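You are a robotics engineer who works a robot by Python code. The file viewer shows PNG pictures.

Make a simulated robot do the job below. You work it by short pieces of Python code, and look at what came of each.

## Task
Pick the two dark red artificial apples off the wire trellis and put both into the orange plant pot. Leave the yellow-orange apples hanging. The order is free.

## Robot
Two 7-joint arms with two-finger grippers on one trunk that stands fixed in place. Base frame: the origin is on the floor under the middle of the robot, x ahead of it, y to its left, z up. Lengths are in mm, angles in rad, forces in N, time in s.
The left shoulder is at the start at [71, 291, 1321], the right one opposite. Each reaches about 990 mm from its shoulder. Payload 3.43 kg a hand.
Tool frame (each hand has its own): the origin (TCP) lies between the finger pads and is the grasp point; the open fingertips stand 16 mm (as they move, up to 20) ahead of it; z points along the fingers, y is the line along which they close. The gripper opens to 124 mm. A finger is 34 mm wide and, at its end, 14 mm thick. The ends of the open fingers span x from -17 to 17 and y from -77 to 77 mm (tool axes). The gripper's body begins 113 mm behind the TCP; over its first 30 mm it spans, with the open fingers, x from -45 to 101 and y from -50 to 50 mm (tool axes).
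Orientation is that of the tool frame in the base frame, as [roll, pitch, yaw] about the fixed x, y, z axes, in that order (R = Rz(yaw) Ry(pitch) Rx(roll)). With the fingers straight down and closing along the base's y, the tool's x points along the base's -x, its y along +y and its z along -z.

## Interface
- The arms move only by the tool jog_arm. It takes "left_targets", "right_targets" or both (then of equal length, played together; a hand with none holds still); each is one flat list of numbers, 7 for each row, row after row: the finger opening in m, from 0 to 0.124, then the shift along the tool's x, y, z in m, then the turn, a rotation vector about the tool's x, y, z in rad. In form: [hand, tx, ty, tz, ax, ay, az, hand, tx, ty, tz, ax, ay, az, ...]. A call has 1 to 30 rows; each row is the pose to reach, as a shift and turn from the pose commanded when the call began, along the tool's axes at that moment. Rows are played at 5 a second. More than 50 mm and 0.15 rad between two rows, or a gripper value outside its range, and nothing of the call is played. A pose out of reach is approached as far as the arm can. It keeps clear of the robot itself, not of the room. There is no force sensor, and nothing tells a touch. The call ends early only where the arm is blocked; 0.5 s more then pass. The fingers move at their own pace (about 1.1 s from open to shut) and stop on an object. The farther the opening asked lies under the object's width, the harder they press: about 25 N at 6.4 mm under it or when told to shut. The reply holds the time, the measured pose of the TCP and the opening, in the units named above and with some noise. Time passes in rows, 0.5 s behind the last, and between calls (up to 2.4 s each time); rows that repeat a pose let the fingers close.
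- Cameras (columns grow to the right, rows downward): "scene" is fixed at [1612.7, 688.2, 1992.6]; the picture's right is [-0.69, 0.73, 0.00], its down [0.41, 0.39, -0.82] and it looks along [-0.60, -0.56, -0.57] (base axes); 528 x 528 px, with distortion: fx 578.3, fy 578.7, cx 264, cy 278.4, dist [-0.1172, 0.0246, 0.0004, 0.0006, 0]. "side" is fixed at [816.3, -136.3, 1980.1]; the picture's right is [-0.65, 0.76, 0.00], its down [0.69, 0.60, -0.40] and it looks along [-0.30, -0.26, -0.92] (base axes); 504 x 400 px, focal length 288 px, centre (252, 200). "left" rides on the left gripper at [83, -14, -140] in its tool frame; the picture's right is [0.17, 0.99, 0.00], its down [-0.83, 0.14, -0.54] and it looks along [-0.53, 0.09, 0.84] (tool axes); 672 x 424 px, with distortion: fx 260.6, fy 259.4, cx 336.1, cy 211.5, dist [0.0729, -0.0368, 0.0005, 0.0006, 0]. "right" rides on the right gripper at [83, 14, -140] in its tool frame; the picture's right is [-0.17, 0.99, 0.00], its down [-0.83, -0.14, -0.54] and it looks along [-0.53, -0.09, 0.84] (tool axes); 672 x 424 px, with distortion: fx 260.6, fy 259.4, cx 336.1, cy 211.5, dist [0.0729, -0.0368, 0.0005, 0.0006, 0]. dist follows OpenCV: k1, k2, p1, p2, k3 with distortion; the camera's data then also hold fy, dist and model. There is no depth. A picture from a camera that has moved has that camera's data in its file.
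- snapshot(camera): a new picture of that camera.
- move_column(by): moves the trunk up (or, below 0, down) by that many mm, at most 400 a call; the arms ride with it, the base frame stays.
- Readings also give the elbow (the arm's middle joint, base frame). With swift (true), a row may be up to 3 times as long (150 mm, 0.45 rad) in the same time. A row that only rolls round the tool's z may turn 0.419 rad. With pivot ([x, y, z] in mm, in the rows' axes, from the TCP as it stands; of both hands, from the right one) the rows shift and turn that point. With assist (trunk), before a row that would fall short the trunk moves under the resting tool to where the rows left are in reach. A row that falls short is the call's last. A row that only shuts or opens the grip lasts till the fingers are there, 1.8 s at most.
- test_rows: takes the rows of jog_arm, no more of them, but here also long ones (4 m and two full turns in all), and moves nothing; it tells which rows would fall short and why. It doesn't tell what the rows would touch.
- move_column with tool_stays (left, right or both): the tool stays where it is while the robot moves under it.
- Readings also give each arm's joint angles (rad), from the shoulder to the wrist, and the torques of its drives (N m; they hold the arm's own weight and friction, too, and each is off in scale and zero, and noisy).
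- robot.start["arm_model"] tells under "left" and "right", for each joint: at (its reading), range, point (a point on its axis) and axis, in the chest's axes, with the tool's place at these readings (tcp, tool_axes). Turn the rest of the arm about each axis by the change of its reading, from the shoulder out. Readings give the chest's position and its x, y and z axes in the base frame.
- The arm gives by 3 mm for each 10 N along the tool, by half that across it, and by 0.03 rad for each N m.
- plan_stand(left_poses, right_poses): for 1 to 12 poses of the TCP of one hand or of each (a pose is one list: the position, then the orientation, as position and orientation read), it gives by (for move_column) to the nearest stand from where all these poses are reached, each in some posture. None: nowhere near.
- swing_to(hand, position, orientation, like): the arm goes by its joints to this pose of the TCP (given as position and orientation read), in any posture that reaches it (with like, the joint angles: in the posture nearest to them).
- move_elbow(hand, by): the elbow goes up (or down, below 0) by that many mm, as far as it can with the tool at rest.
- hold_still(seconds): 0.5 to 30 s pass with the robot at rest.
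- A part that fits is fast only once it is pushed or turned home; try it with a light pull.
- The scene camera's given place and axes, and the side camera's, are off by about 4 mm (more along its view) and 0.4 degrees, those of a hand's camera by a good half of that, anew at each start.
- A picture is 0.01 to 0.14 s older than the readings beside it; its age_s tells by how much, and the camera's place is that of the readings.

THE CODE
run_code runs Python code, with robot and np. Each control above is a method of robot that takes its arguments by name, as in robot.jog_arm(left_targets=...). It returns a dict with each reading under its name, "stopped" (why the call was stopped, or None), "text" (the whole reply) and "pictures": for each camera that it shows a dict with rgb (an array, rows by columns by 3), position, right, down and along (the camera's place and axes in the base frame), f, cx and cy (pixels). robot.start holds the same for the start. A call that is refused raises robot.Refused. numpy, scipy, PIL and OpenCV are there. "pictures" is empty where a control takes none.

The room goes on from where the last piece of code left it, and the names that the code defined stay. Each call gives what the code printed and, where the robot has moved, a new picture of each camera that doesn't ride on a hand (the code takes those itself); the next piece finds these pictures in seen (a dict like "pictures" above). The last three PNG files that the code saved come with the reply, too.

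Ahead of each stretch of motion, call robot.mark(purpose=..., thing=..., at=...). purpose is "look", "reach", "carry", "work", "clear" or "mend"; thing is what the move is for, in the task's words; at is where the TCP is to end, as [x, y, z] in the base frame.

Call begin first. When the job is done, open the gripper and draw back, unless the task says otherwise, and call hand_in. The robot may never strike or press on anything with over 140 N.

Request:
begin()

```text
The code runs in /workdir/runs/start0.
time: 0.0
left_position: [353.4, -31.3, 1318.3]
left_orientation: [-3.141, -0.001, -3.14]
left_width: 123.7
left_joint angles: [2.866, 0.0, -1.489, 1.738, -1.459, 0.85, -2.885]
left_joint torques: [16.61, 5.49, 6.43, -6.43, 0.04, -0.16, -0.02]
left_elbow: [320.8, 259.9, 1610.7]
right_position: [371.9, -452.6, 1318.5]
right_orientation: [-3.141, 0.0, 3.141]
right_width: 124.1
right_joint angles: [0.494, 2.424, 0.342, 2.056, -1.381, 0.911, 2.285]
right_joint torques: [9.04, 13.8, 5.5, -5.55, -0.25, -0.23, 0.09]
right_elbow: [86.4, -536.7, 1619.7]
trunk travel left (down, up): [-475.0, 116.0]
chest position: [52.3, -0.4, 1329.9]
chest axes: [[0.9036, 0.0, -0.4283], [0.0, 1.0, 0.0], [0.4283, 0.0, 0.9036]]
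at 0 s; pictures: scene, side
```

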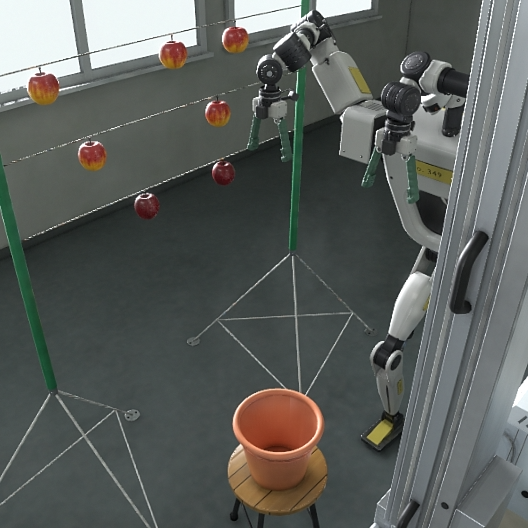

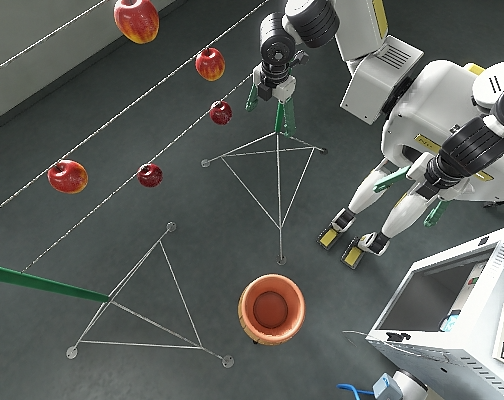

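```python
from PIL import Image
import cv2, json
print(robot.start.keys())
for k,v in robot.start['pictures'].items():
    print(k,{a:b for a,b in v.items() if a!='rgb'})
print(robot.start['arm_model'])
print(robot.start['text'])
P=robot.start['pictures']
for k in P:
    im=Image.fromarray(P[k]['rgb']); im.resize((im.width*3,im.height*3),Image.LANCZOS).save(f'{k}_big.png')
```

```text
dict_keys(['stopped', 'text', 'time', 'left_position', 'left_orientation', 'left_width', 'left_joint angles', 'left_joint torques', 'left_elbow', 'right_position', 'right_orientation', 'right_width', 'right_joint angles', 'right_joint torques', 'right_elbow', 'trunk travel left (down, up)', 'chest position', 'chest axes', 'pictures', 'arm_model'])
scene {'position': array([1612.7,  688.2, 1992.6]), 'right': array([-0.6863,  0.7274,  0.    ]), 'down': array([ 0.414 ,  0.3906, -0.8222]), 'along': array([-0.5981, -0.5643, -0.5691]), 'f': 578.3, 'cx': 264.0, 'cy': 278.4, 'fy': 578.7, 'dist': array([-0.1172,  0.0246,  0.0004,  0.0006,  0.    ]), 'model': 'radial', 'age_s': 0.043}
right {'position': array([ 288.4, -437.9, 1457.7]), 'right': array([0.1675, 0.9858, 0.0011]), 'down': array([ 0.8296, -0.1415,  0.5402]), 'along': array([ 0.5327, -0.0896, -0.8415]), 'f': 260.6, 'cx': 336.1, 'cy': 211.5, 'fy': 259.4, 'dist': array([ 0.0729, -0.0368,  0.0005,  0.0006,  0.    ]), 'model': 'radial', 'age_s': 0.031}
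left {'position': array([ 271.3,  -46.2, 1458.1]), 'right': array([-1.666e-01,  9.861e-01, -1.000e-04]), 'down': array([0.8309, 0.1404, 0.5385]), 'along': array([ 0.5309,  0.0897, -0.8426]), 'f': 260.6, 'cx': 336.1, 'cy': 211.5, 'fy': 259.4, 'dist': array([ 0.0729, -0.0368,  0.0005,  0.0006,  0.    ]), 'model': 'radial', 'age_s': 0.035}
side {'position': array([ 816.3, -136.3, 1980.1]), 'right': array([-0.6538,  0.7567,  0.    ]), 'down': array([ 0.6939,  0.5996, -0.3988]), 'along': array([-0.3017, -0.2607, -0.9171]), 'f': 288.4, 'cx': 252.0, 'cy': 200.0, 'age_s': 0.042}
{'left': {'at': [2.86618, -0.00035, -1.48842, 1.73887, -1.45997, 0.85032, -2.88538], 'range': [[-1.15192, 2.96706], [-0.40143, 2.56563], [-2.56563, 2.56563], [0.03491, 2.51327], [-1.46608, 1.46608], [-2.00713, 2.00713], [-3.00197, 3.00197]], 'point': [[20.0, 216.0, 0.0], [20.0, 291.0, 0.0], [51.4, 290.9, 111.1], [122.1, 258.8, 371.0], [96.3, -16.6, 363.3], [171.7, -31.9, 340.5], [195.2, -31.9, 290.8]], 'axis': [[0.0, -1.0, 0.0], [-0.9623, 0.0, 0.2719], [-0.2719, 0.0003, -0.9623], [0.959, -0.0823, -0.271], [-0.2548, 0.1671, -0.9525], [0.229, 0.9674, 0.1084], [-0.4284, 0.0002, 0.9036]], 'slides': [False, False, False, False, False, False, False], 'tcp': [276.6, -32.0, 119.1], 'tool_axes': [[-0.9036, -0.0001, -0.4284], [0.0, 1.0, -0.0002], [0.4284, -0.0002, -0.9036]]}, 'right': {'at': [0.49323, 2.42444, 0.34156, 2.05687, -1.38073, 0.91141, 2.28499], 'range': [[-1.15192, 2.96706], [-0.40143, 2.56563], [-2.56563, 2.56563], [0.03491, 2.51327], [-1.46608, 1.46608], [-2.00713, 2.00713], [-3.00197, 3.00197]], 'point': [[20.0, -216.1, 0.0], [20.0, -291.0, 0.0], [-21.2, -366.8, 76.6], [-94.0, -535.8, 276.0], [129.0, -404.9, 374.8], [187.6, -452.8, 348.2], [211.2, -452.8, 298.5]], 'axis': [[0.0, -1.0, 0.0], [-0.8808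, 0.0, -0.4735], [-0.3569, -0.6573, 0.6638], [-0.5883, 0.7101, 0.3869], [0.0234, -0.4633, 0.8859], [0.6826, 0.6548, 0.3244], [0.429, 0.0003, -0.9033]], 'slides': [False, False, False, False, False, False, False], 'tcp': [292.7, -452.7, 126.9], 'tool_axes': [[-0.9033, 0.0002, -0.429], [0.0001, 1.0, 0.0004], [0.429, 0.0003, -0.9033]]}}
time: 0.0
left_position: [353.4, -31.3, 1318.3]
left_orientation: [-3.141, -0.001, -3.14]
left_width: 123.7
left_joint angles: [2.866, 0.0, -1.489, 1.738, -1.459, 0.85, -2.885]
left_joint torques: [16.61, 5.49, 6.43, -6.43, 0.04, -0.16, -0.02]
left_elbow: [320.8, 259.9, 1610.7]
right_position: [371.9, -452.6, 1318.5]
right_orientation: [-3.141, 0.0, 3.141]
right_width: 124.1
right_joint angles: [0.494, 2.424, 0.342, 2.056, -1.381, 0.911, 2.285]
right_joint torques: [9.04, 13.8, 5.5, -5.55, -0.25, -0.23, 0.09]
right_elbow: [86.4, -536.7, 1619.7]
trunk travel left (down, up): [-475.0, 116.0]
chest position: [52.3, -0.4, 1329.9]
chest axes: [[0.9036, 0.0, -0.4283], [0.0, 1.0, 0.0], [0.4283, 0.0, 0.9036]]
at 0 s; pictures: scene_big.png, side_big.png
```

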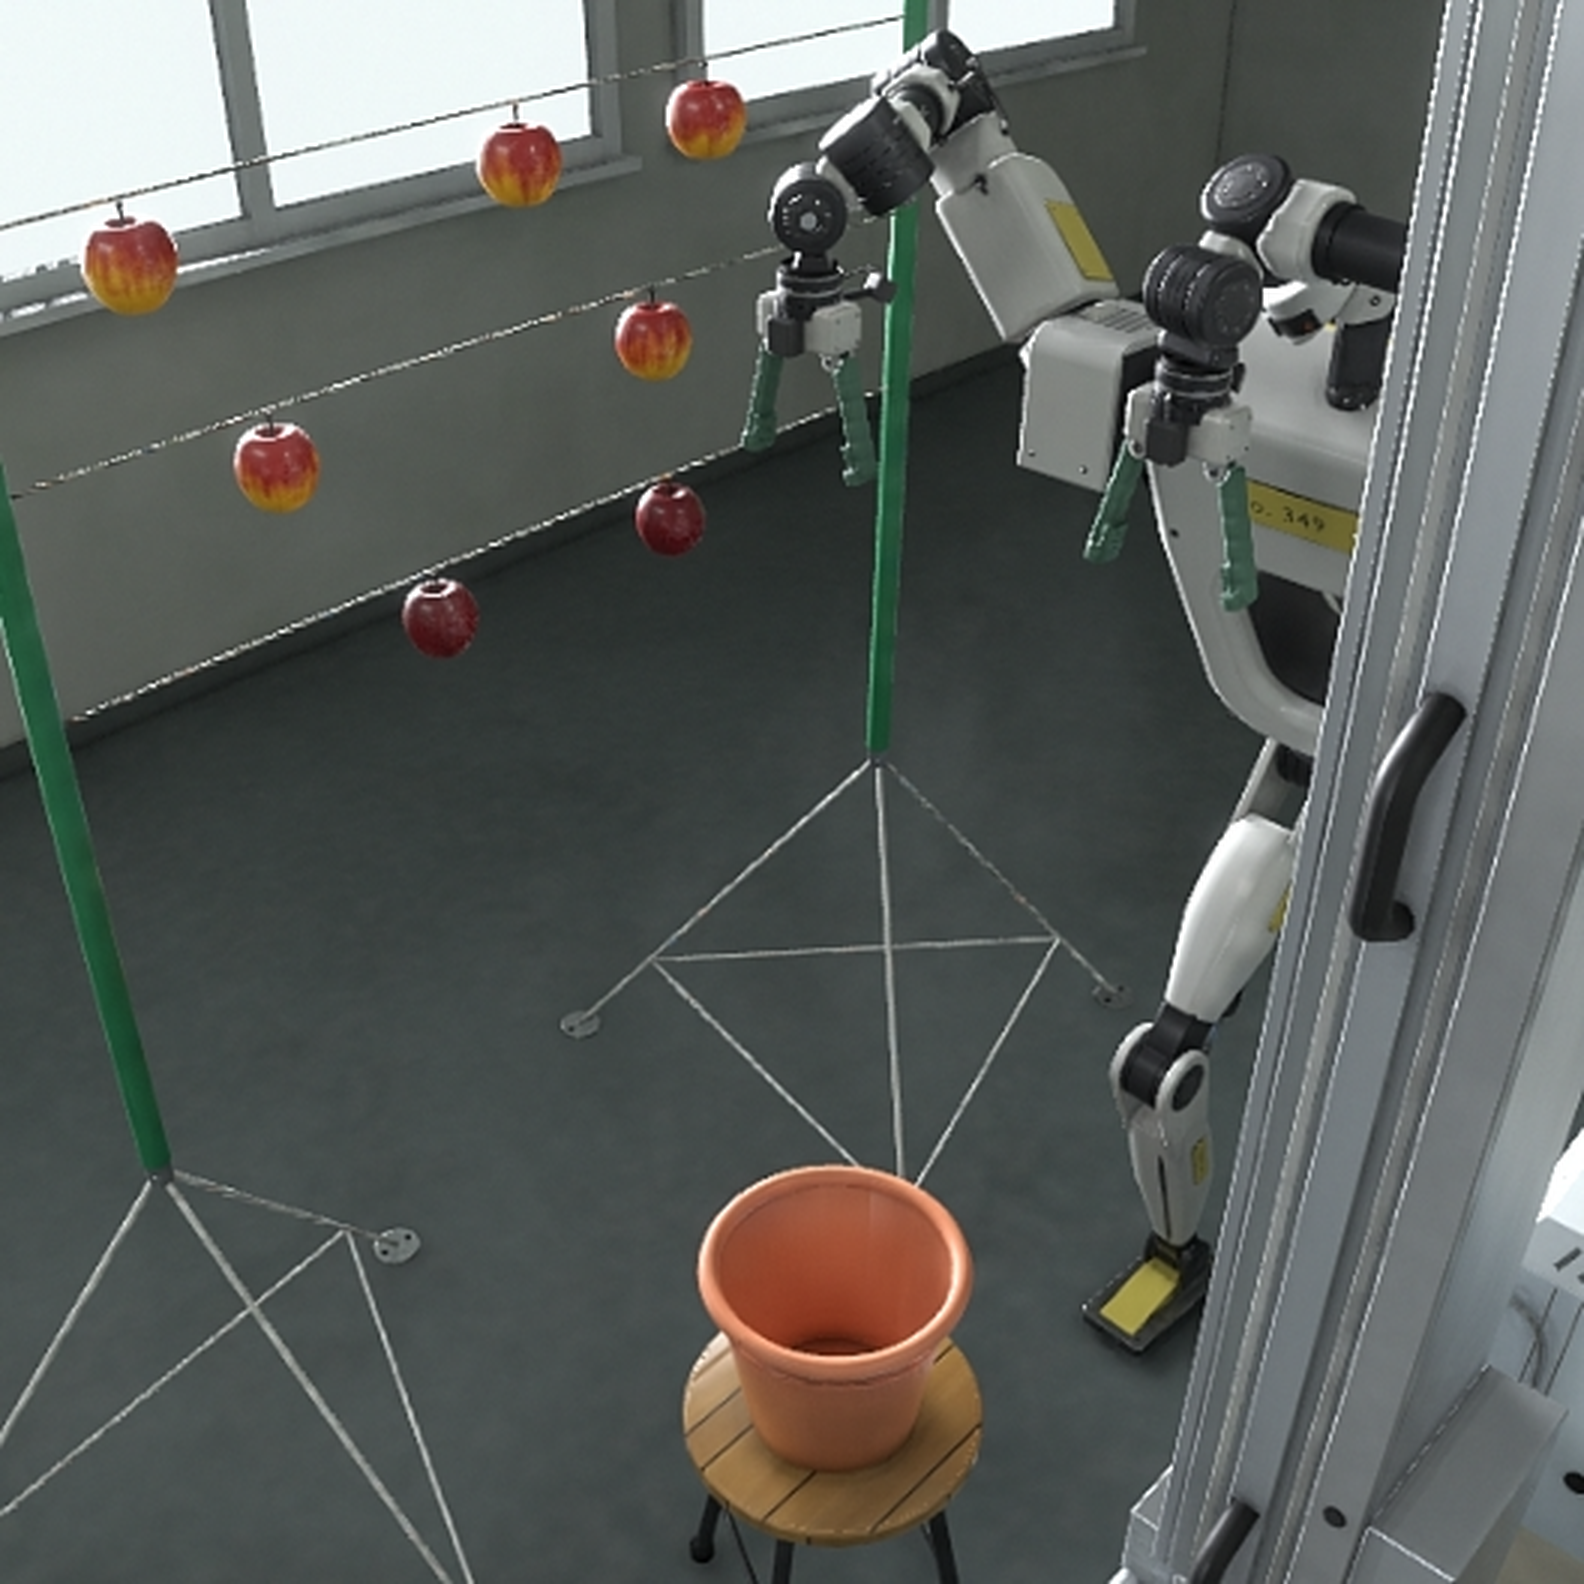

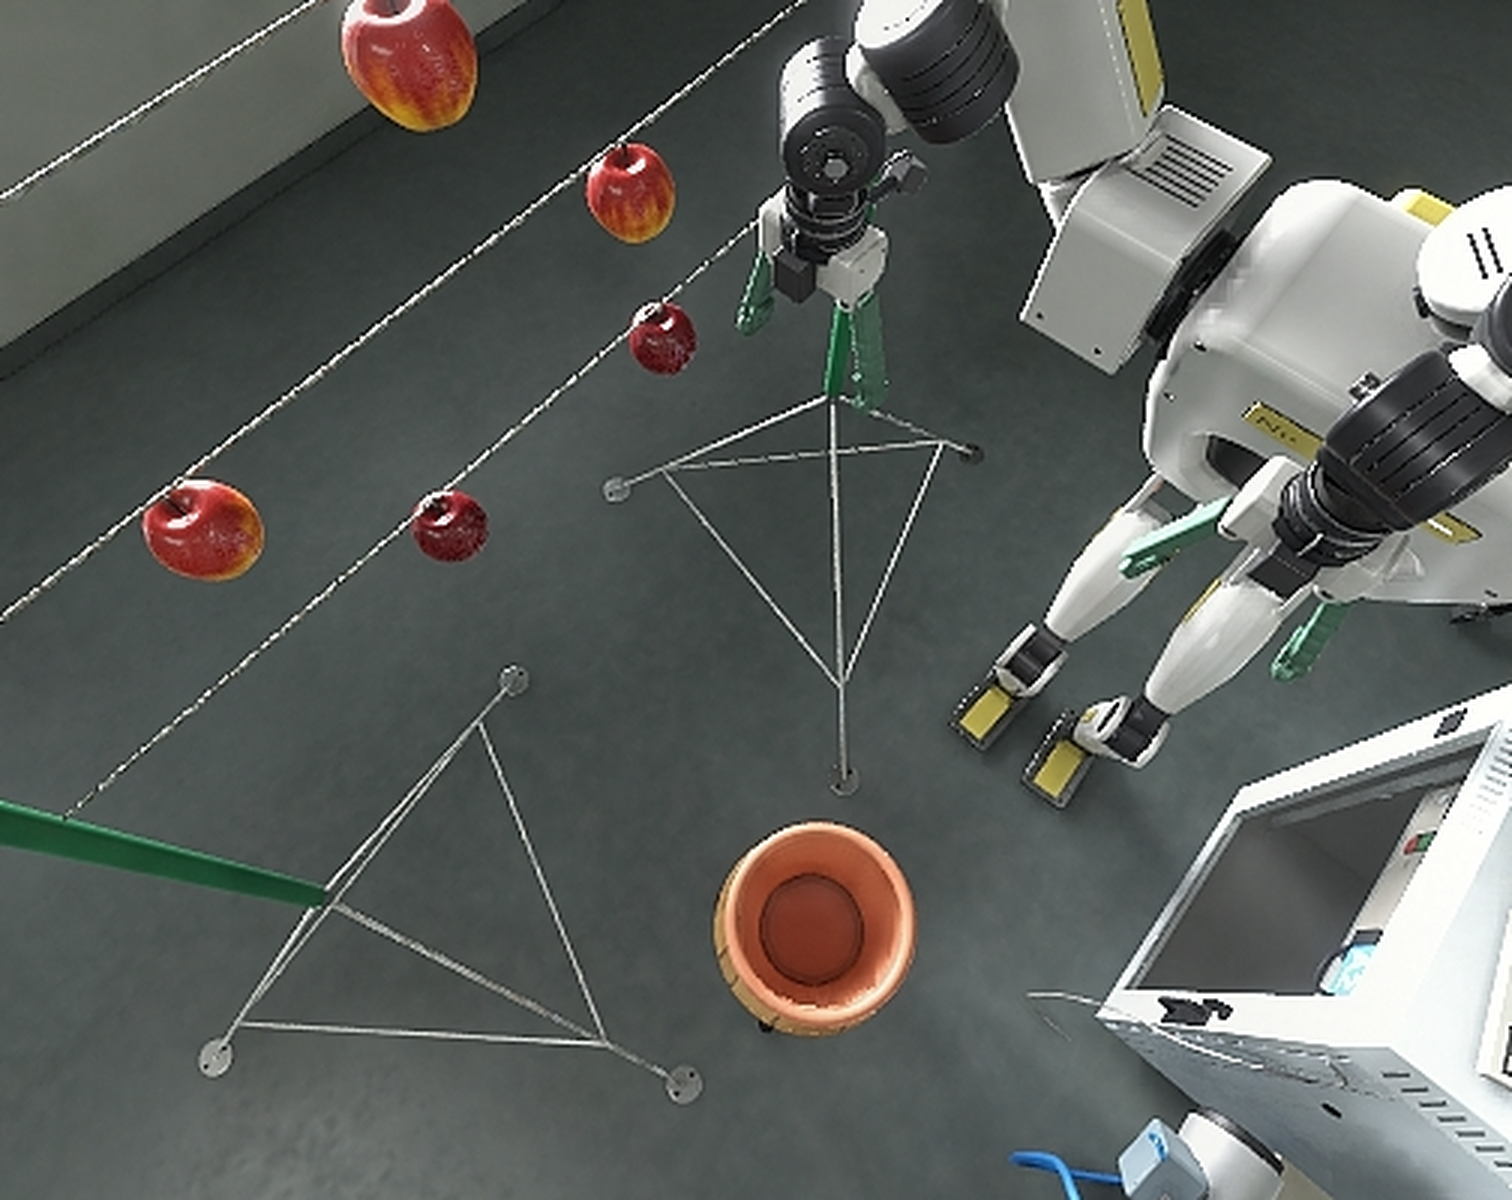

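```python
from scipy.spatial.transform import Rotation as Rot
np.set_printoptions(precision=3,suppress=True,linewidth=150)
def K(c): return np.array([[c['f'],0,c['cx']],[0,c.get('fy',c['f']),c['cy']],[0,0,1.]])
def ray(c,u,v):
    p=cv2.undistortPoints(np.array([[[u,v]]],float),K(c),np.array(c.get('dist',np.zeros(5)),float))[0,0]
    d=p[0]*np.array(c['right'])+p[1]*np.array(c['down'])+np.array(c['along']); return np.array(c['position'],float),d/np.linalg.norm(d)
def proj(c,X):
    X=np.atleast_2d(X).astype(float)-c['position']
    Xc=np.c_[X@c['right'],X@c['down'],X@c['along']]
    return cv2.projectPoints(Xc,np.zeros(3),np.zeros(3),K(c),np.array(c.get('dist',np.zeros(5)),float))[0][:,0]
def tri(*rays):
    A=np.zeros((3,3));b=np.zeros(3)
    for o,d in rays:
        M=np.eye(3)-np.outer(d,d);A+=M;b+=M@o
    X=np.linalg.solve(A,b)
    return X,[np.linalg.norm(np.cross(X-o,d)) for o,d in rays]
def big(u): return (u+0.5)/3-0.5
def T(a,b): return tri(ray(P['scene'],big(a[0]),big(a[1])),ray(P['side'],big(b[0]),big(b[1])))
pts={'redA':((441,618),(450,526)),'redB':((671,519),(663,339)),'yMid1':((277,467),(204,529)),'yMid2':((654,340),(631,192)),'yTop2':((520,164),(410,55)),
'potrim':((835,1262),(821,920)),'postR base':((879,757),(833,397)),'postL base':((160,1175),(328,897)),'wireL':((70,721),(68,817)),
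'foot':((580,1024),(616,489)),'foot2':((397,1245),(513,679)),'foot3':((1111,995),(970,453))}
for k,(a,b) in pts.items(): print(k,*T(a,b))
for k in ['left','right']:
    im=Image.fromarray(P[k]['rgb']); im.resize((im.width*2,im.height*2),Image.LANCZOS).save(f'{k}_big.png')
```

```text
redA [ 696.128 -679.067 1157.683] [np.float64(1.344348714953595), np.float64(1.344348714953568)]
redB [ 364.184 -679.077 1159.424] [np.float64(3.1142339638915053), np.float64(3.1142339638916234)]
yMid1 [ 856.516 -679.457 1376.181] [np.float64(0.4609471750697295), np.float64(0.4609471750695522)]
yMid2 [ 373.249 -684.381 1372.948] [np.float64(3.6315497533605674), np.float64(3.631549753360797)]
yTop2 [ 536.537 -690.831 1589.598] [np.float64(1.1256278884238609), np.float64(1.1256278884241753)]
potrim [ 695.819 -115.879  612.4  ] [np.float64(0.8517291215658301), np.float64(0.8517291215659812)]
postR base [ -16.757 -674.608  664.459] [np.float64(3.0566517459621303), np.float64(3.0566517459620064)]
postL base [1141.983 -674.543  670.637] [np.float64(3.5361123662048644), np.float64(3.536112366204944)]
wireL [1109.586 -670.153 1218.923] [np.float64(0.4314136363779209), np.float64(0.4314136363782178)]
foot [  139.305 -1233.745   -76.791] [np.float64(0.4206186780572792), np.float64(0.42061867805722364)]
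foot2 [  696.582 -1037.038   -68.891] [np.float64(2.9447319002453396), np.float64(2.944731900245066)]
foot3 [-574.095 -563.612  -56.45 ] [np.float64(4.729385862220729), np.float64(4.729385862220736)]
at 0 s; pictures: left_big.png, right_big.png
```

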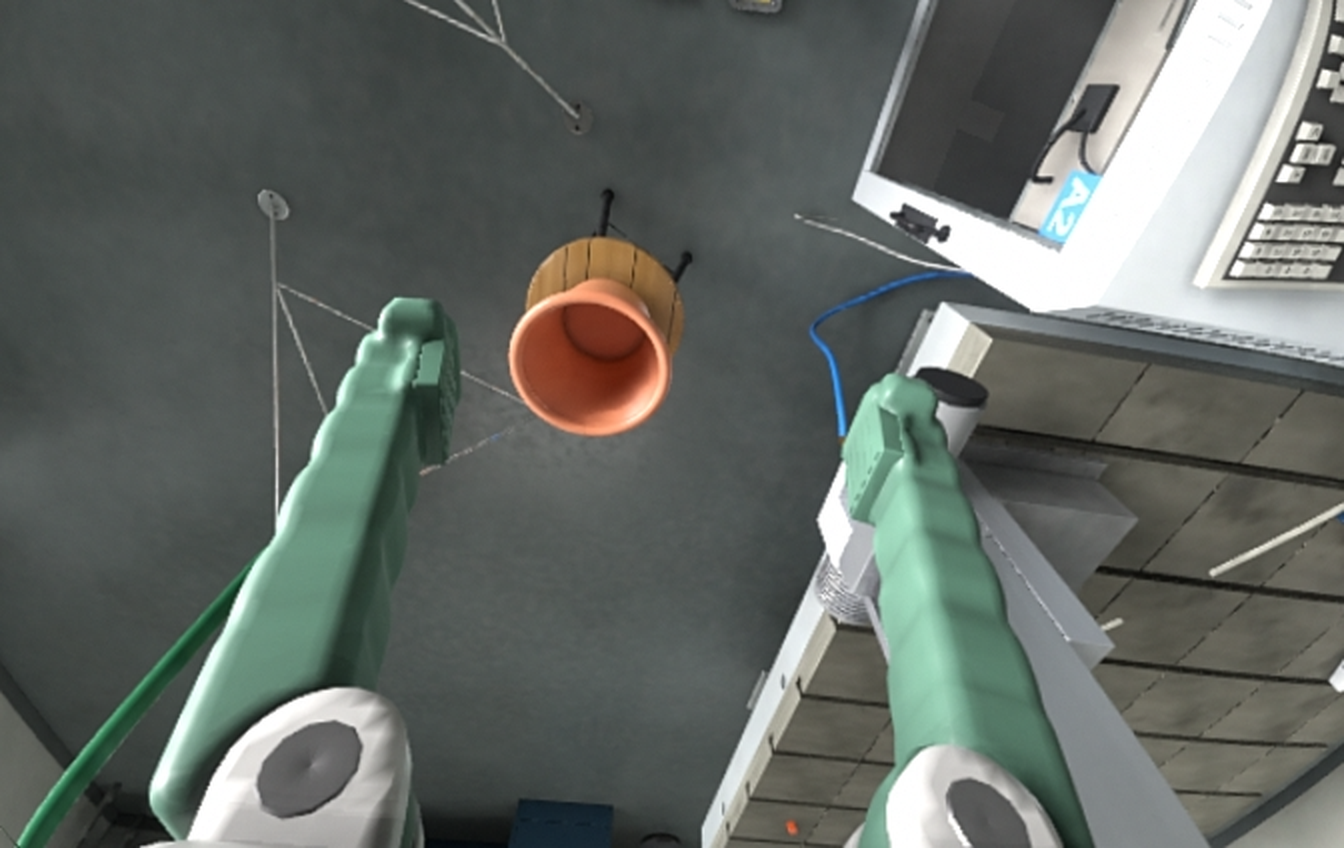

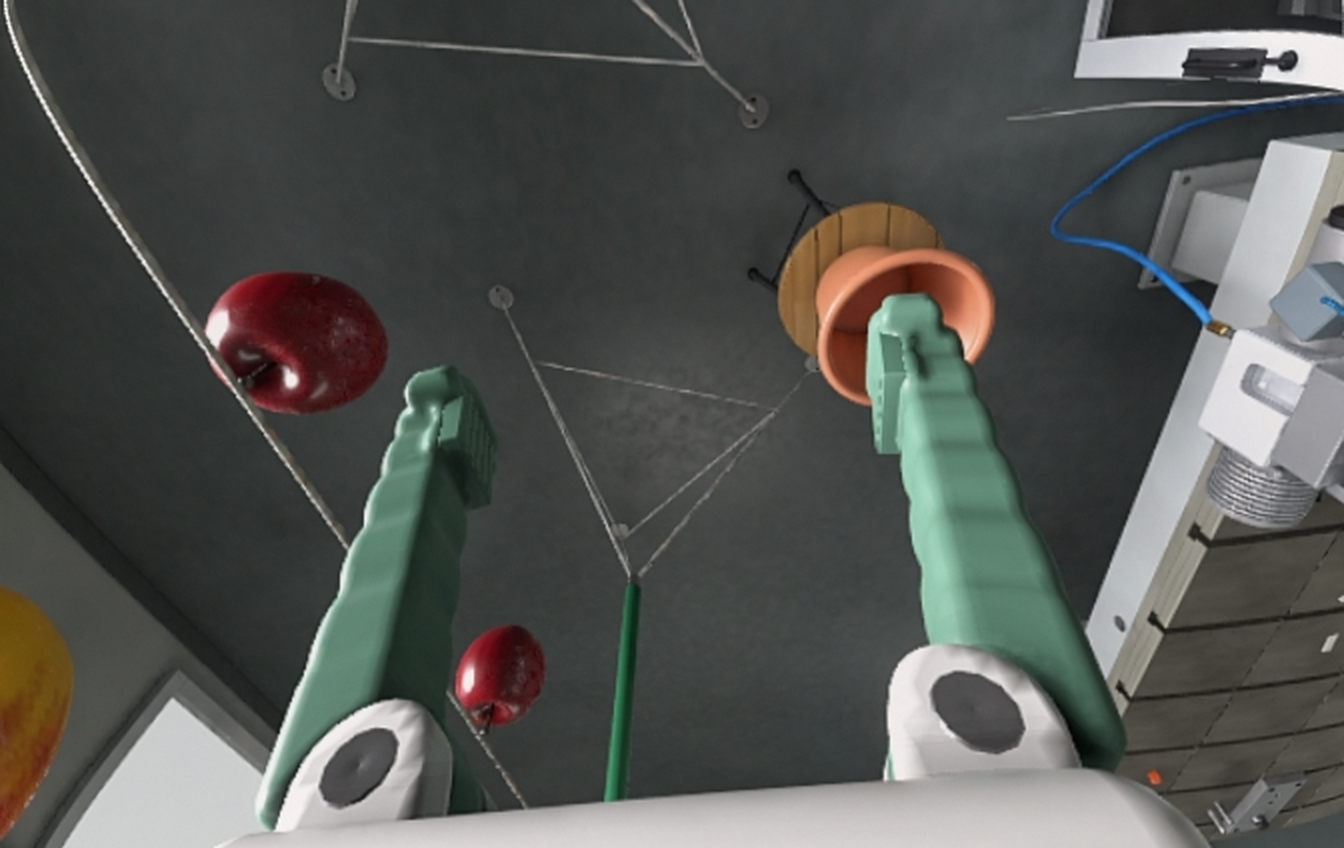

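```python
def crop(c,u,v,r,s):
    im=Image.fromarray(c['rgb']).crop((u-r,v-r,u+r,v+r)); return im.resize((2*r*s,2*r*s),Image.BICUBIC)
def montage(ims,name,cols=3):
    w=max(i.width for i in ims);h=max(i.height for i in ims)
    rows=(len(ims)+cols-1)//cols
    M=Image.new('RGB',(w*cols,h*rows))
    for i,im in enumerate(ims): M.paste(im,((i%cols)*w,(i//cols)*h))
    M.save(name)
montage([crop(P['scene'],147,203,25,10),crop(P['side'],150,175,25,10),crop(P['right'],250,340,36,7),
         crop(P['scene'],223,170,25,10),crop(P['side'],221,113,25,10),crop(P['right'],146,172,50,5)],'m.png')
```

```text
at 0 s; pictures: m.png
```

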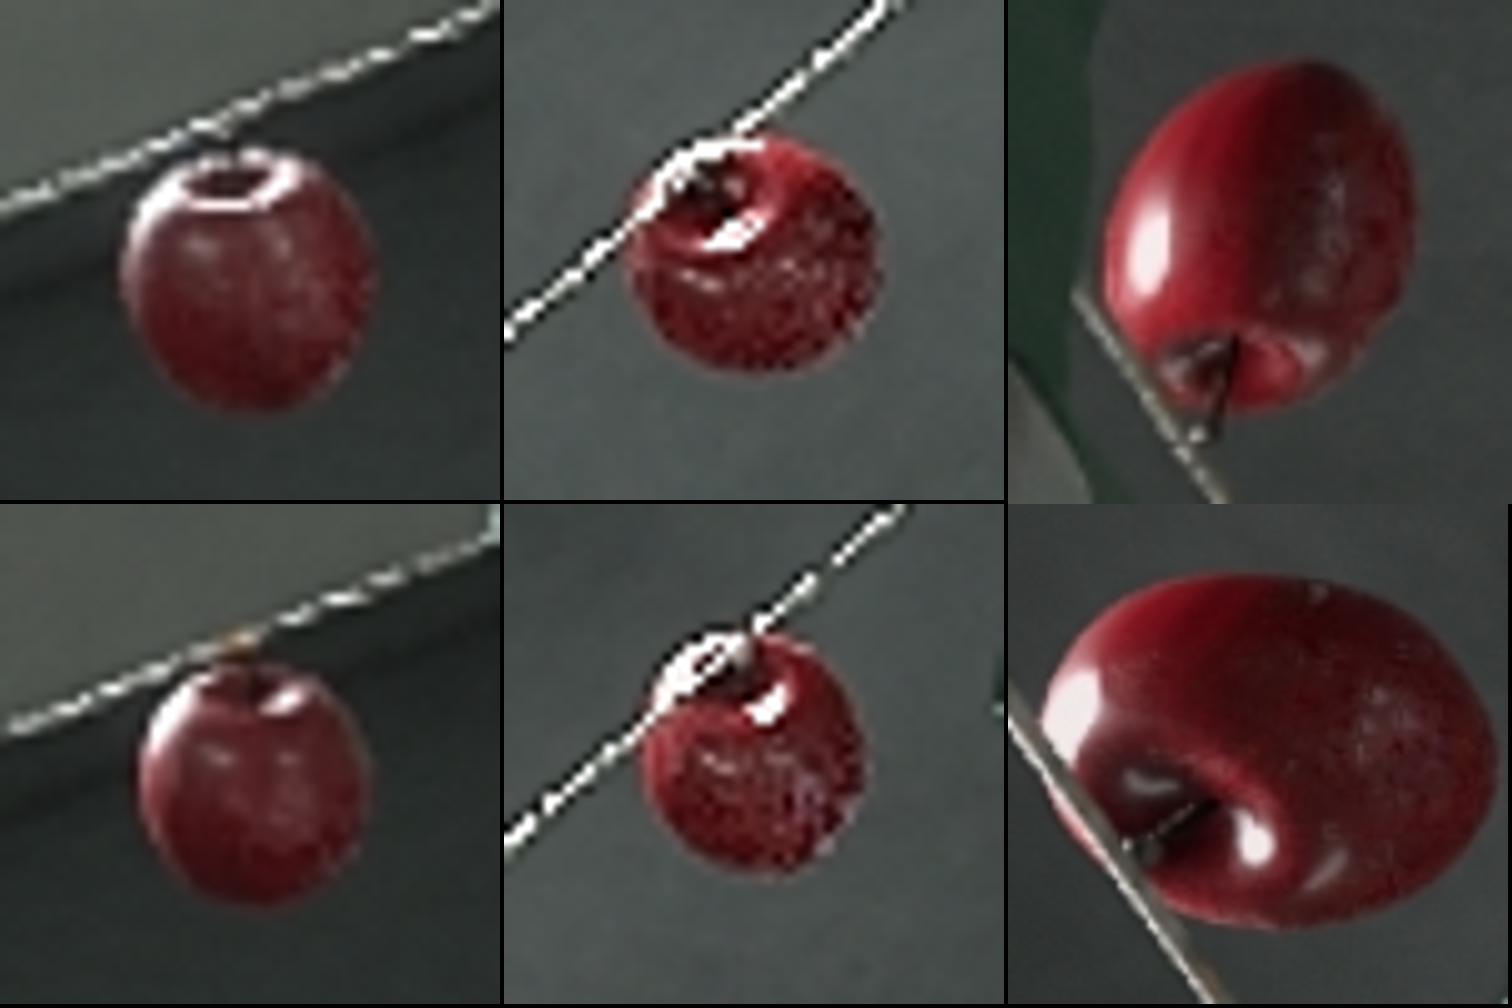

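```python
from scipy.optimize import least_squares
def outline(c,u,v,r,s=4,thr=12):
    u=int(u);v=int(v)
    im=np.array(Image.fromarray(c['rgb']).crop((u-r,v-r,u+r,v+r)).resize((2*r*s,2*r*s),Image.BICUBIC)).astype(int)
    m=((im[...,0]-np.maximum(im[...,1],im[...,2]))>thr).astype(np.uint8)
    m=cv2.morphologyEx(m,cv2.MORPH_OPEN,np.ones((3,3),np.uint8))
    cs,_=cv2.findContours(m,cv2.RETR_EXTERNAL,cv2.CHAIN_APPROX_NONE)
    cn=max(cs,key=cv2.contourArea)
    h=cv2.convexHull(cn); mm=np.zeros_like(m); cv2.fillConvexPoly(mm,h,1)
    cn=cv2.findContours(mm,cv2.RETR_EXTERNAL,cv2.CHAIN_APPROX_NONE)[0][0][:,0]
    return (cn+0.5)/s-0.5+[u-r,v-r]
def cone(c,o):
    D=np.array([ray(c,*p)[1] for p in o[::3]])
    w=np.linalg.lstsq(D,np.ones(len(D)),rcond=None)[0]
    n=np.linalg.norm(w); return w/n,np.arccos(1/n)
obs={}
for nm,L in {'A':[('scene',147,205,22),('side',150,175,22),('right',250,338,36)],'B':[('scene',223,172,22),('side',221,113,22),('right',147,171,55)]}.items():
    rs=[];an=[]
    for k,u,v,r in L:
        d,a=cone(P[k],outline(P[k],u,v,r)); rs.append((P[k]['position'],d));an.append(a)
        obs[(nm,k)]=proj(P[k],P[k]['position']+500*d)[0]
    X,e=tri(*rs); print(nm,X,np.round(e,1),[round(2*np.linalg.norm(X-r[0])*np.sin(a),1) for r,a in zip(rs,an)])
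    print('  scene+right',*tri(rs[0],rs[2]))
def b2(u): return (np.array(u)+0.5)/2-0.5
def b3(u): return (np.array(u)+0.5)/3-0.5
man={'f1':{'scene':b3((580,1024)),'side':b3((616,489))},
'f2':{'scene':b3((397,1245)),'side':b3((513,679)),'right':b2((338,82))},
'f3':{'scene':b3((1111,995)),'side':b3((970,453))},
'f4':{'side':b3((844,780)),},
'f5':{'side':b3((684,1084)),'right':b2((754,110)),'left':b2((578,117))},
'f6':{'side':b3((215,1058)),'right':b2((500,296)),'left':b2((272,205))},
}
for k,v in man.items():
    if len(v)>1: print(k,*tri(*[ray(P[c],*p) for c,p in v.items()]))
```

```text
A [ 703.91  -666.621 1171.595] [7.  6.4 5. ] [np.float64(78.6), np.float64(78.2), np.float64(80.4)]
  scene+right [ 709.2   -665.897 1170.11 ] [np.float64(4.352797159244826), np.float64(4.35279715924502)]
B [ 376.095 -668.995 1171.574] [4.5 6.  2.3] [np.float64(84.1), np.float64(80.9), np.float64(82.1)]
  scene+right [ 379.101 -670.928 1168.75 ] [np.float64(0.6486322055876889), np.float64(0.6486322055880532)]
f1 [  139.305 -1233.745   -76.791] [np.float64(0.4206186780572792), np.float64(0.42061867805722364)]
f2 [  435.507 -1350.466  -490.474] [np.float64(80.31119685841142), np.float64(262.2440913083721), np.float64(318.6302978745064)]
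f3 [-574.095 -563.612  -56.45 ] [np.float64(4.729385862220729), np.float64(4.729385862220736)]
f5 [ 536.462 -207.98   771.368] [np.float64(433.78242426906513), np.float64(251.70868005456958), np.float64(225.25615318147877)]
f6 [ 397.481 -108.493 1839.033] [np.float64(441.03648334330416), np.float64(282.6740780683661), np.float64(324.0868473483703)]
at 0 s; pictures: none, as the robot has not moved
```

```python
man={'f1':{'scene':b3((580,1024)),'side':b3((616,489)),'right':b2((338,82))},
'f2':{'scene':b3((397,1245)),'side':b3((513,679)),'right':b2((500,296)),'left':b2((272,205))},
'f3':{'scene':b3((1111,995)),'side':b3((970,453))},
'f4':{'side':b3((844,780)),'right':b2((754,110)),'left':b2((578,117))},
'f6':{'side':b3((215,1058)),'right':b2((620,531))},
'postL':{'scene':b3((160,1178)),'side':b3((330,897)),'right':b2((634,580))},
'postR':{'scene':b3((879,762)),'side':b3((833,398))},
'j1':{'scene':b3((653,960)),'side':b3((664,468)),'right':b2((347,39))},
'j2':{'side':b3((843,686)),'right':b2((702,63)),'left':b2((503,43))},
'j3':{'scene':b3((348,1231)),'side':b3((480,722)),'right':b2((537,363)),'left':b2((277,285))},
'j4':{'side':b3((606,1043)),'right':b2((775,409))},
'j5':{'scene':b3((1057,939)),'side':b3((941,442))},
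'A':{k:obs[('A',k)] for k in ['scene','side','right']},'B':{k:obs[('B',k)] for k in ['scene','side','right']}}
X0={}
for k,v in man.items():
    X,e=tri(*[ray(P[c],*p) for c,p in v.items()]);X0[k]=X;print(k,X,np.round(e,1))
cams=['scene','side','left','right']
def adj(c,p):
    c=dict(c);R=Rot.from_rotvec(p[3:]).as_matrix()
    c['position']=c['position']+p[:3]
    for a in ['right','down','along']: c[a]=R@c[a]
    return c
names=list(man)
def res(p):
    r=[];C={}
    for i,k in enumerate(cams):
        q=p[6*i:6*i+6];C[k]=adj(P[k],q);s=1 if i<2 else .65
        r+=list(q[:3]/(4*s))+list(q[3:]/(0.007*s))
    for i,k in enumerate(names):
        X=p[24+3*i:27+3*i]
        for c,u in man[k].items(): r+=list((proj(C[c],X)[0]-u)/0.6)
        if k[0]=='f': r.append((X[2]-4)/3)
    return np.array(r)
s=least_squares(res,np.r_[np.zeros(24),np.concatenate([X0[k] for k in names])],x_scale='jac')
print(s.cost); print(s.x[:24].reshape(4,6))
for i,k in enumerate(names): print(k,s.x[24+3*i:27+3*i])
corr={k:s.x[6*i:6*i+6] for i,k in enumerate(cams)}
C={k:adj(P[k],corr[k]) for k in cams}
```

```text
f1 [  155.096 -1215.832   -50.853] [4.3 7.5 5.9]
f2 [  707.818 -1018.215   -30.079] [12.5  7.9  2.9 10.8]
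f3 [-574.095 -563.612  -56.45 ] [4.7 4.7]
f4 [ 372.59  -256.769    0.301] [0.6 0.5 1. ]
f6 [1642.401 -865.939   17.703] [2.1 2.1]
postL [1145.121 -664.387  687.539] [ 7.5 11.5 10.1]
postR [ -22.847 -678.784  651.452] [3.5 3.5]
j1 [  108.403 -1055.838   158.816] [ 5.  11.   7.3]
j2 [ 264.412 -373.679  209.276] [3.1 3.4 2. ]
j3 [ 834.478 -904.021  188.564] [11.7 10.3  7.4 11.1]
j4 [1082.797 -277.066  200.583] [3.8 3.8]
j5 [-414.134 -593.741  148.926] [3.1 3.1]
A [ 703.918 -666.581 1171.708] [6.9 6.4 4.9]
B [ 376.122 -668.939 1171.697] [4.4 5.9 2.3]
16.13801247334476
[[-3.801 -1.411 -2.769 -0.009  0.002 -0.006]
 [ 0.509  0.685  4.285  0.001 -0.003 -0.003]
 [ 0.709  0.731 -0.591  0.003 -0.001  0.001]
 [ 0.682 -0.425  1.312  0.002  0.001  0.001]]
f1 [  165.641 -1186.111     3.591]
f2 [  703.544 -1000.774     3.403]
f3 [-532.058 -541.703    4.165]
f4 [ 373.851 -252.612    2.915]
f6 [1654.244 -869.928    4.113]
postL [1137.642 -661.063  702.862]
postR [   1.043 -655.215  691.996]
j1 [  121.053 -1031.027   204.987]
j2 [ 265.289 -372.21   198.106]
j3 [ 829.012 -892.884  212.196]
j4 [1089.897 -274.725  189.951]
j5 [-376.39  -570.218  205.123]
A [ 699.144 -661.863 1181.582]
B [ 375.311 -659.315 1184.923]
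at 0 s; pictures: none, as the robot has not moved
```

```python
montage([crop(P['scene'],278,440,62,6),crop(P['side'],272,309,46,8),crop(P['left'],297,170,62,6),crop(P['right'],445,155,62,6)],'m.png',2)
```

```text
at 0 s; pictures: m.png
```

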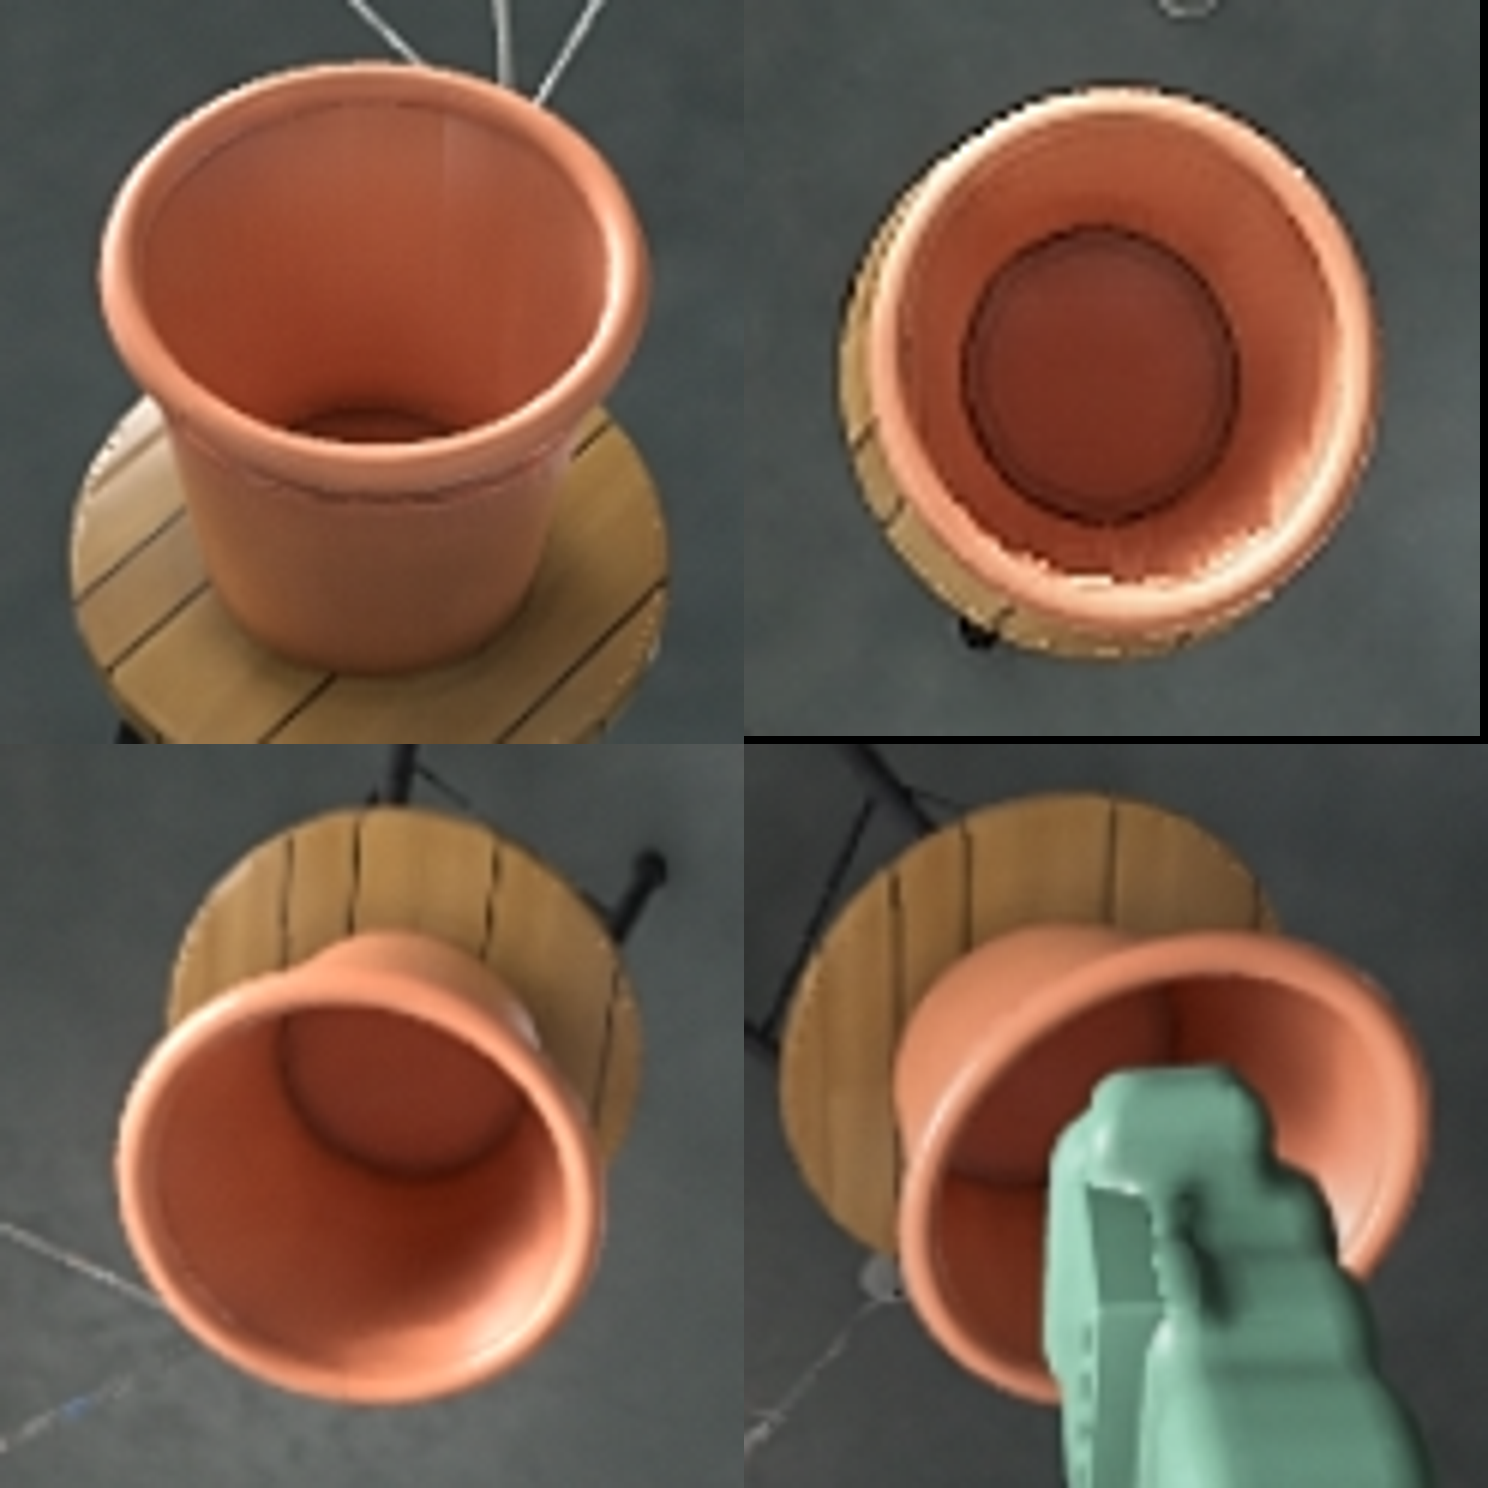

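```python
cr={'scene':(278,440,62,6,0,0),'side':(272,309,46,8,744,0),'left':(297,170,62,6,0,744),'right':(445,155,62,6,744,744)}
def px(k,p):
    u,v,r,s,ox,oy=cr[k]; return ((p[0]-ox+.5)/s-.5+u-r,(p[1]-oy+.5)/s-.5+v-r)
def fitc(d,x0):
    R=[ray(C[k],*px(k,p)) for k,L in d.items() for p in L]
    def f(q):
        return [np.linalg.norm((o+dd*(q[2]-o[2])/dd[2])[:2]-q[:2])-q[3] for o,dd in R]
    s=least_squares(f,x0); return s.x,np.round(s.fun,1)
print('outer',fitc({'scene':[(101,272),(375,62),(650,272),(200,118),(560,118),(375,474)],'side':[(872,360),(1120,87),(1381,360),(1130,633),(1300,168)],
 'left':[(117,1165),(380,1404),(603,1210),(200,1000),(200,1340),(540,1340)],'right':[(1230,932),(1430,1110),(900,1230),(1000,1385)]},[700,-116,630,140]))
print('inner',fitc({'scene':[(140,270),(375,440),(607,270)],'side':[(897,360),(1120,121),(1338,360),(1125,582)],
 'left':[(152,1165),(350,1003),(568,1210),(380,1372)],'right':[(1230,975),(1390,1110),(940,1230)]},[700,-116,630,120]))
print('floor',fitc({'scene':[(370,405),(300,421),(440,421)],'side':[(965,375),(1100,226),(1238,375),(1105,524)],
 'left':[(277,1050),(410,1177),(320,1143),(500,1147)],'right':[(1175,1020),(1000,1187)]},[700,-116,430,80]))
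print('stool',fitc({'scene':[(70,560),(668,550),(100,680),(640,680)],'side':[(840,370),(1100,660)],
 'left':[(390,806),(640,1050),(170,1000),(240,860)],'right':[(1090,793),(780,1070),(880,870),(830,1210)]},[700,-116,430,160]))
```

```text
outer (array([ 699.532, -114.474,  637.595,  139.865]), array([-1.9,  0.2,  2.6, -6.8,  1.7, -2.2,  0.1, -0.9, -0.7,  2.2, -2.2,  0.9,  2.8, -1.4,  3.5,  4.4, -2.2,  1.2, -1.1,  0.6, -0.9]))
inner (array([ 699.51 , -115.961,  638.653,  119.412]), array([-2.3, -0.4,  2.3,  5.8, -0.6, -2.7, -0.6,  0.2, -0.1,  0.1, -1.3,  0.9,  1. , -2.3]))
floor (array([ 702.42 , -113.235,  417.107,   88.163]), array([ 1.2, -2.3,  0.8, -0.8,  0. , -1.9,  1. ,  1.5, -0.9,  1.6,  1. ,  0.4, -1.6]))
stool (array([ 700.196, -114.204,  393.079,  166.478]), array([-2. ,  1.2, -1.1,  0.5,  2.2,  2.1, -1.1, -2. ,  0.7, -0.7, -1.1,  0.4,  2.3, -1.3]))
at 0 s; pictures: none, as the robot has not moved
```

```python
def Rtool(yaw,dip,roll=0):
    # fingers point along heading yaw (deg), dip deg below horizontal; camera on the lower / robot side
    y=np.radians(yaw);d=np.radians(dip)
    z=np.array([np.cos(y)*np.cos(d),np.sin(y)*np.cos(d),-np.sin(d)])
    yy=np.array([-np.sin(y),np.cos(y),0]); x=np.cross(yy,z)
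    return np.c_[x,yy,z]@Rot.from_rotvec([0,0,np.radians(roll)]).as_matrix()
def rpy(R): return Rot.from_matrix(R).as_euler('xyz')
def pose(p,R): return [float(a) for a in p]+[float(a) for a in rpy(R)]
A=np.array([699,-662,1182.]);B=np.array([375,-659,1185.]);POT=np.array([700,-115,415.])
print(Rtool(0,90))
def ps(L):
    try:
        r=robot.plan_stand(right_poses=L); return r['text'] if isinstance(r,dict) and 'text' in r else r
    except Exception as e: return str(e)
pp=pose([735,-110,457],Rtool(15,90))
print('pot',ps([pp]))
print('pot tilt',ps([pose([735,-110,457],Rtool(15,80))]))
for yaw in [-90,-70,-50]:
  for dip in [0,25]:
    print(yaw,dip,'A',ps([pose(A,Rtool(yaw,dip))]),'B',ps([pose(B,Rtool(yaw,dip))]),'all',ps([pose(A,Rtool(yaw,dip)),pose(B,Rtool(yaw,dip)),pp]))
```

```text
[[-1.  0.  0.]
 [ 0.  1.  0.]
 [-0.  0. -1.]]
pot by: -400.0
pot tilt by: -400.0
code8:21: UserWarning: Gimbal lock detected. Setting third angle to zero since it is not possible to uniquely determine all angles.
  print(yaw,dip,'A',ps([pose(A,Rtool(yaw,dip))]),'B',ps([pose(B,Rtool(yaw,dip))]),'all',ps([pose(A,Rtool(yaw,dip)),pose(B,Rtool(yaw,dip)),pp]))
-90 0 A by: -300.0 B by: 0.0 all by: -400.0
-90 25 A by: -100.0 B by: -100.0 all by: None
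-70 0 A by: 0.0 B by: 100.0 all by: None
-70 25 A by: 0.0 B by: 100.0 all by: None
-50 0 A by: 0.0 B by: 100.0 all by: -400.0
-50 25 A by: 0.0 B by: 100.0 all by: -300.0
at 0 s; pictures: scene, side
```

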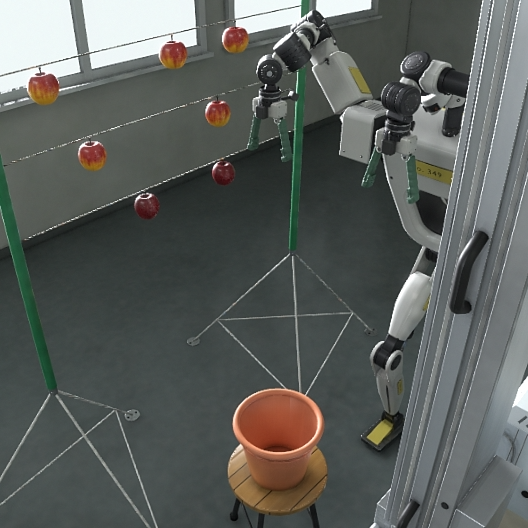

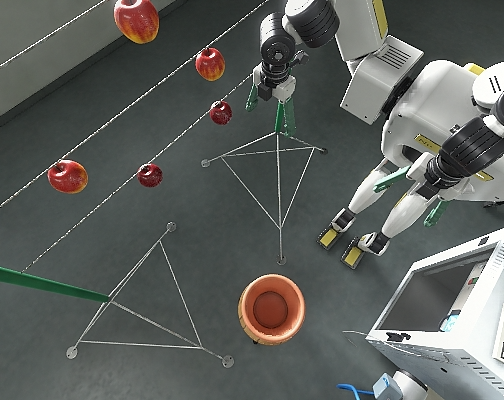

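```python
AM=robot.start['arm_model']
def fk(q,side='right',chest=None):
    m=AM[side]; R=np.eye(3);t=np.zeros(3);pts=[];ax=[]
    for i in range(7):
        p=np.array(m['point'][i]);a=np.array(m['axis'][i]);a=a/np.linalg.norm(a)
        pts.append(R@p+t);ax.append(R@a)
        Ri=Rot.from_rotvec(a*(q[i]-m['at'][i])).as_matrix()
        t=t+R@(p-Ri@p);R=R@Ri
    tcp=R@np.array(m['tcp'])+t; Rt=R@np.array(m['tool_axes']).T
    pts=np.array(pts);ax=np.array(ax)
    if chest is not None:
        cp,cR=chest; tcp=cR@tcp+cp;Rt=cR@Rt;pts=pts@cR.T+cp;ax=ax@cR.T
    return tcp,Rt,pts,ax
def chest_of(r): return np.array(r['chest position'],float),np.array(r['chest axes'],float).T
ch0=chest_of(robot.start)
for s_ in ['right','left']:
    tcp,Rt,pts,ax=fk(robot.start[s_+'_joint angles'],s_,ch0); print(tcp,Rt,pts,ax,sep='\n')
tcp,Rt,pts,ax=fk(np.zeros(7)); print('zero',tcp,Rt,pts,ax,sep='\n')
def ik(p,R,q0,chest,side='right',w=0.02,margin=0.02):
    rg=np.array(AM[side]['range']);lo=rg[:,0]+margin;hi=rg[:,1]-margin
    q0=np.array(q0,float)
    def f(q):
        t,Rt,_,_=fk(q,side,chest)
        return np.r_[(t-p)/100,Rot.from_matrix(Rt@R.T).as_rotvec()*3,w*(q-q0)]
    s=least_squares(f,np.clip(q0,lo+1e-4,hi-1e-4),bounds=(lo,hi))
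    return s.x,np.linalg.norm(s.fun[:3])*100,np.linalg.norm(s.fun[3:6])/3
```

```text
[ 371.442 -453.163 1319.657]
[[-1.     0.001  0.003]
 [ 0.001  1.     0.001]
 [-0.003  0.001 -1.   ]]
[[  70.372 -216.5   1321.334]
 [  70.372 -291.4   1321.334]
 [  65.886 -367.238 1408.159]
 [  85.343 -536.321 1619.466]
 [ 329.194 -405.458 1613.737]
 [ 370.81  -453.342 1564.637]
 [ 370.949 -453.325 1509.62 ]]
[[ 0.    -1.     0.   ]
 [-0.999  0.    -0.051]
 [-0.039 -0.658  0.752]
 [-0.367  0.71   0.601]
 [ 0.399 -0.464  0.791]
 [ 0.756  0.655  0.002]
 [ 0.003  0.001 -1.   ]]
[ 353.623  -32.631 1319.15 ]
[[-1.    -0.001 -0.   ]
 [-0.001  1.    -0.001]
 [ 0.    -0.001 -1.   ]]
[[  70.372  215.6   1321.334]
 [  70.372  290.6   1321.334]
 [ 146.345  290.54  1408.262]
 [ 321.603  258.533 1612.791]
 [ 295.334  -16.897 1617.038]
 [ 353.686  -32.229 1564.135]
 [ 353.628  -32.297 1509.161]]
[[ 0.    -1.     0.   ]
 [-0.753  0.     0.658]
 [-0.658 -0.    -0.753]
 [ 0.75  -0.082 -0.656]
 [-0.639  0.166 -0.751]
 [ 0.253  0.968 -0.001]
 [ 0.     0.001  1.   ]]
zero
[  19.953 -290.856 -984.949]
[[-1.  0. -0.]
 [-0.  1.  0.]
 [ 0.  0. -1.]]
[[  20.    -216.1      0.   ]
 [  20.    -291.       0.   ]
 [  19.984 -291.036 -115.372]
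 [  52.129 -290.98  -384.793]
 [  20.004 -290.94  -659.736]
 [  19.998 -290.938 -739.96 ]
 [  19.98  -290.919 -794.978]]
[[ 0. -1.  0.]
 [-1.  0. -0.]
 [-0.  0. -1.]
 [-0. -1. -0.]
 [-1.  0.  0.]
 [-0. -1. -0.]
 [-0.  0. -1.]]
at 0 s; pictures: none, as the robot has not moved
```

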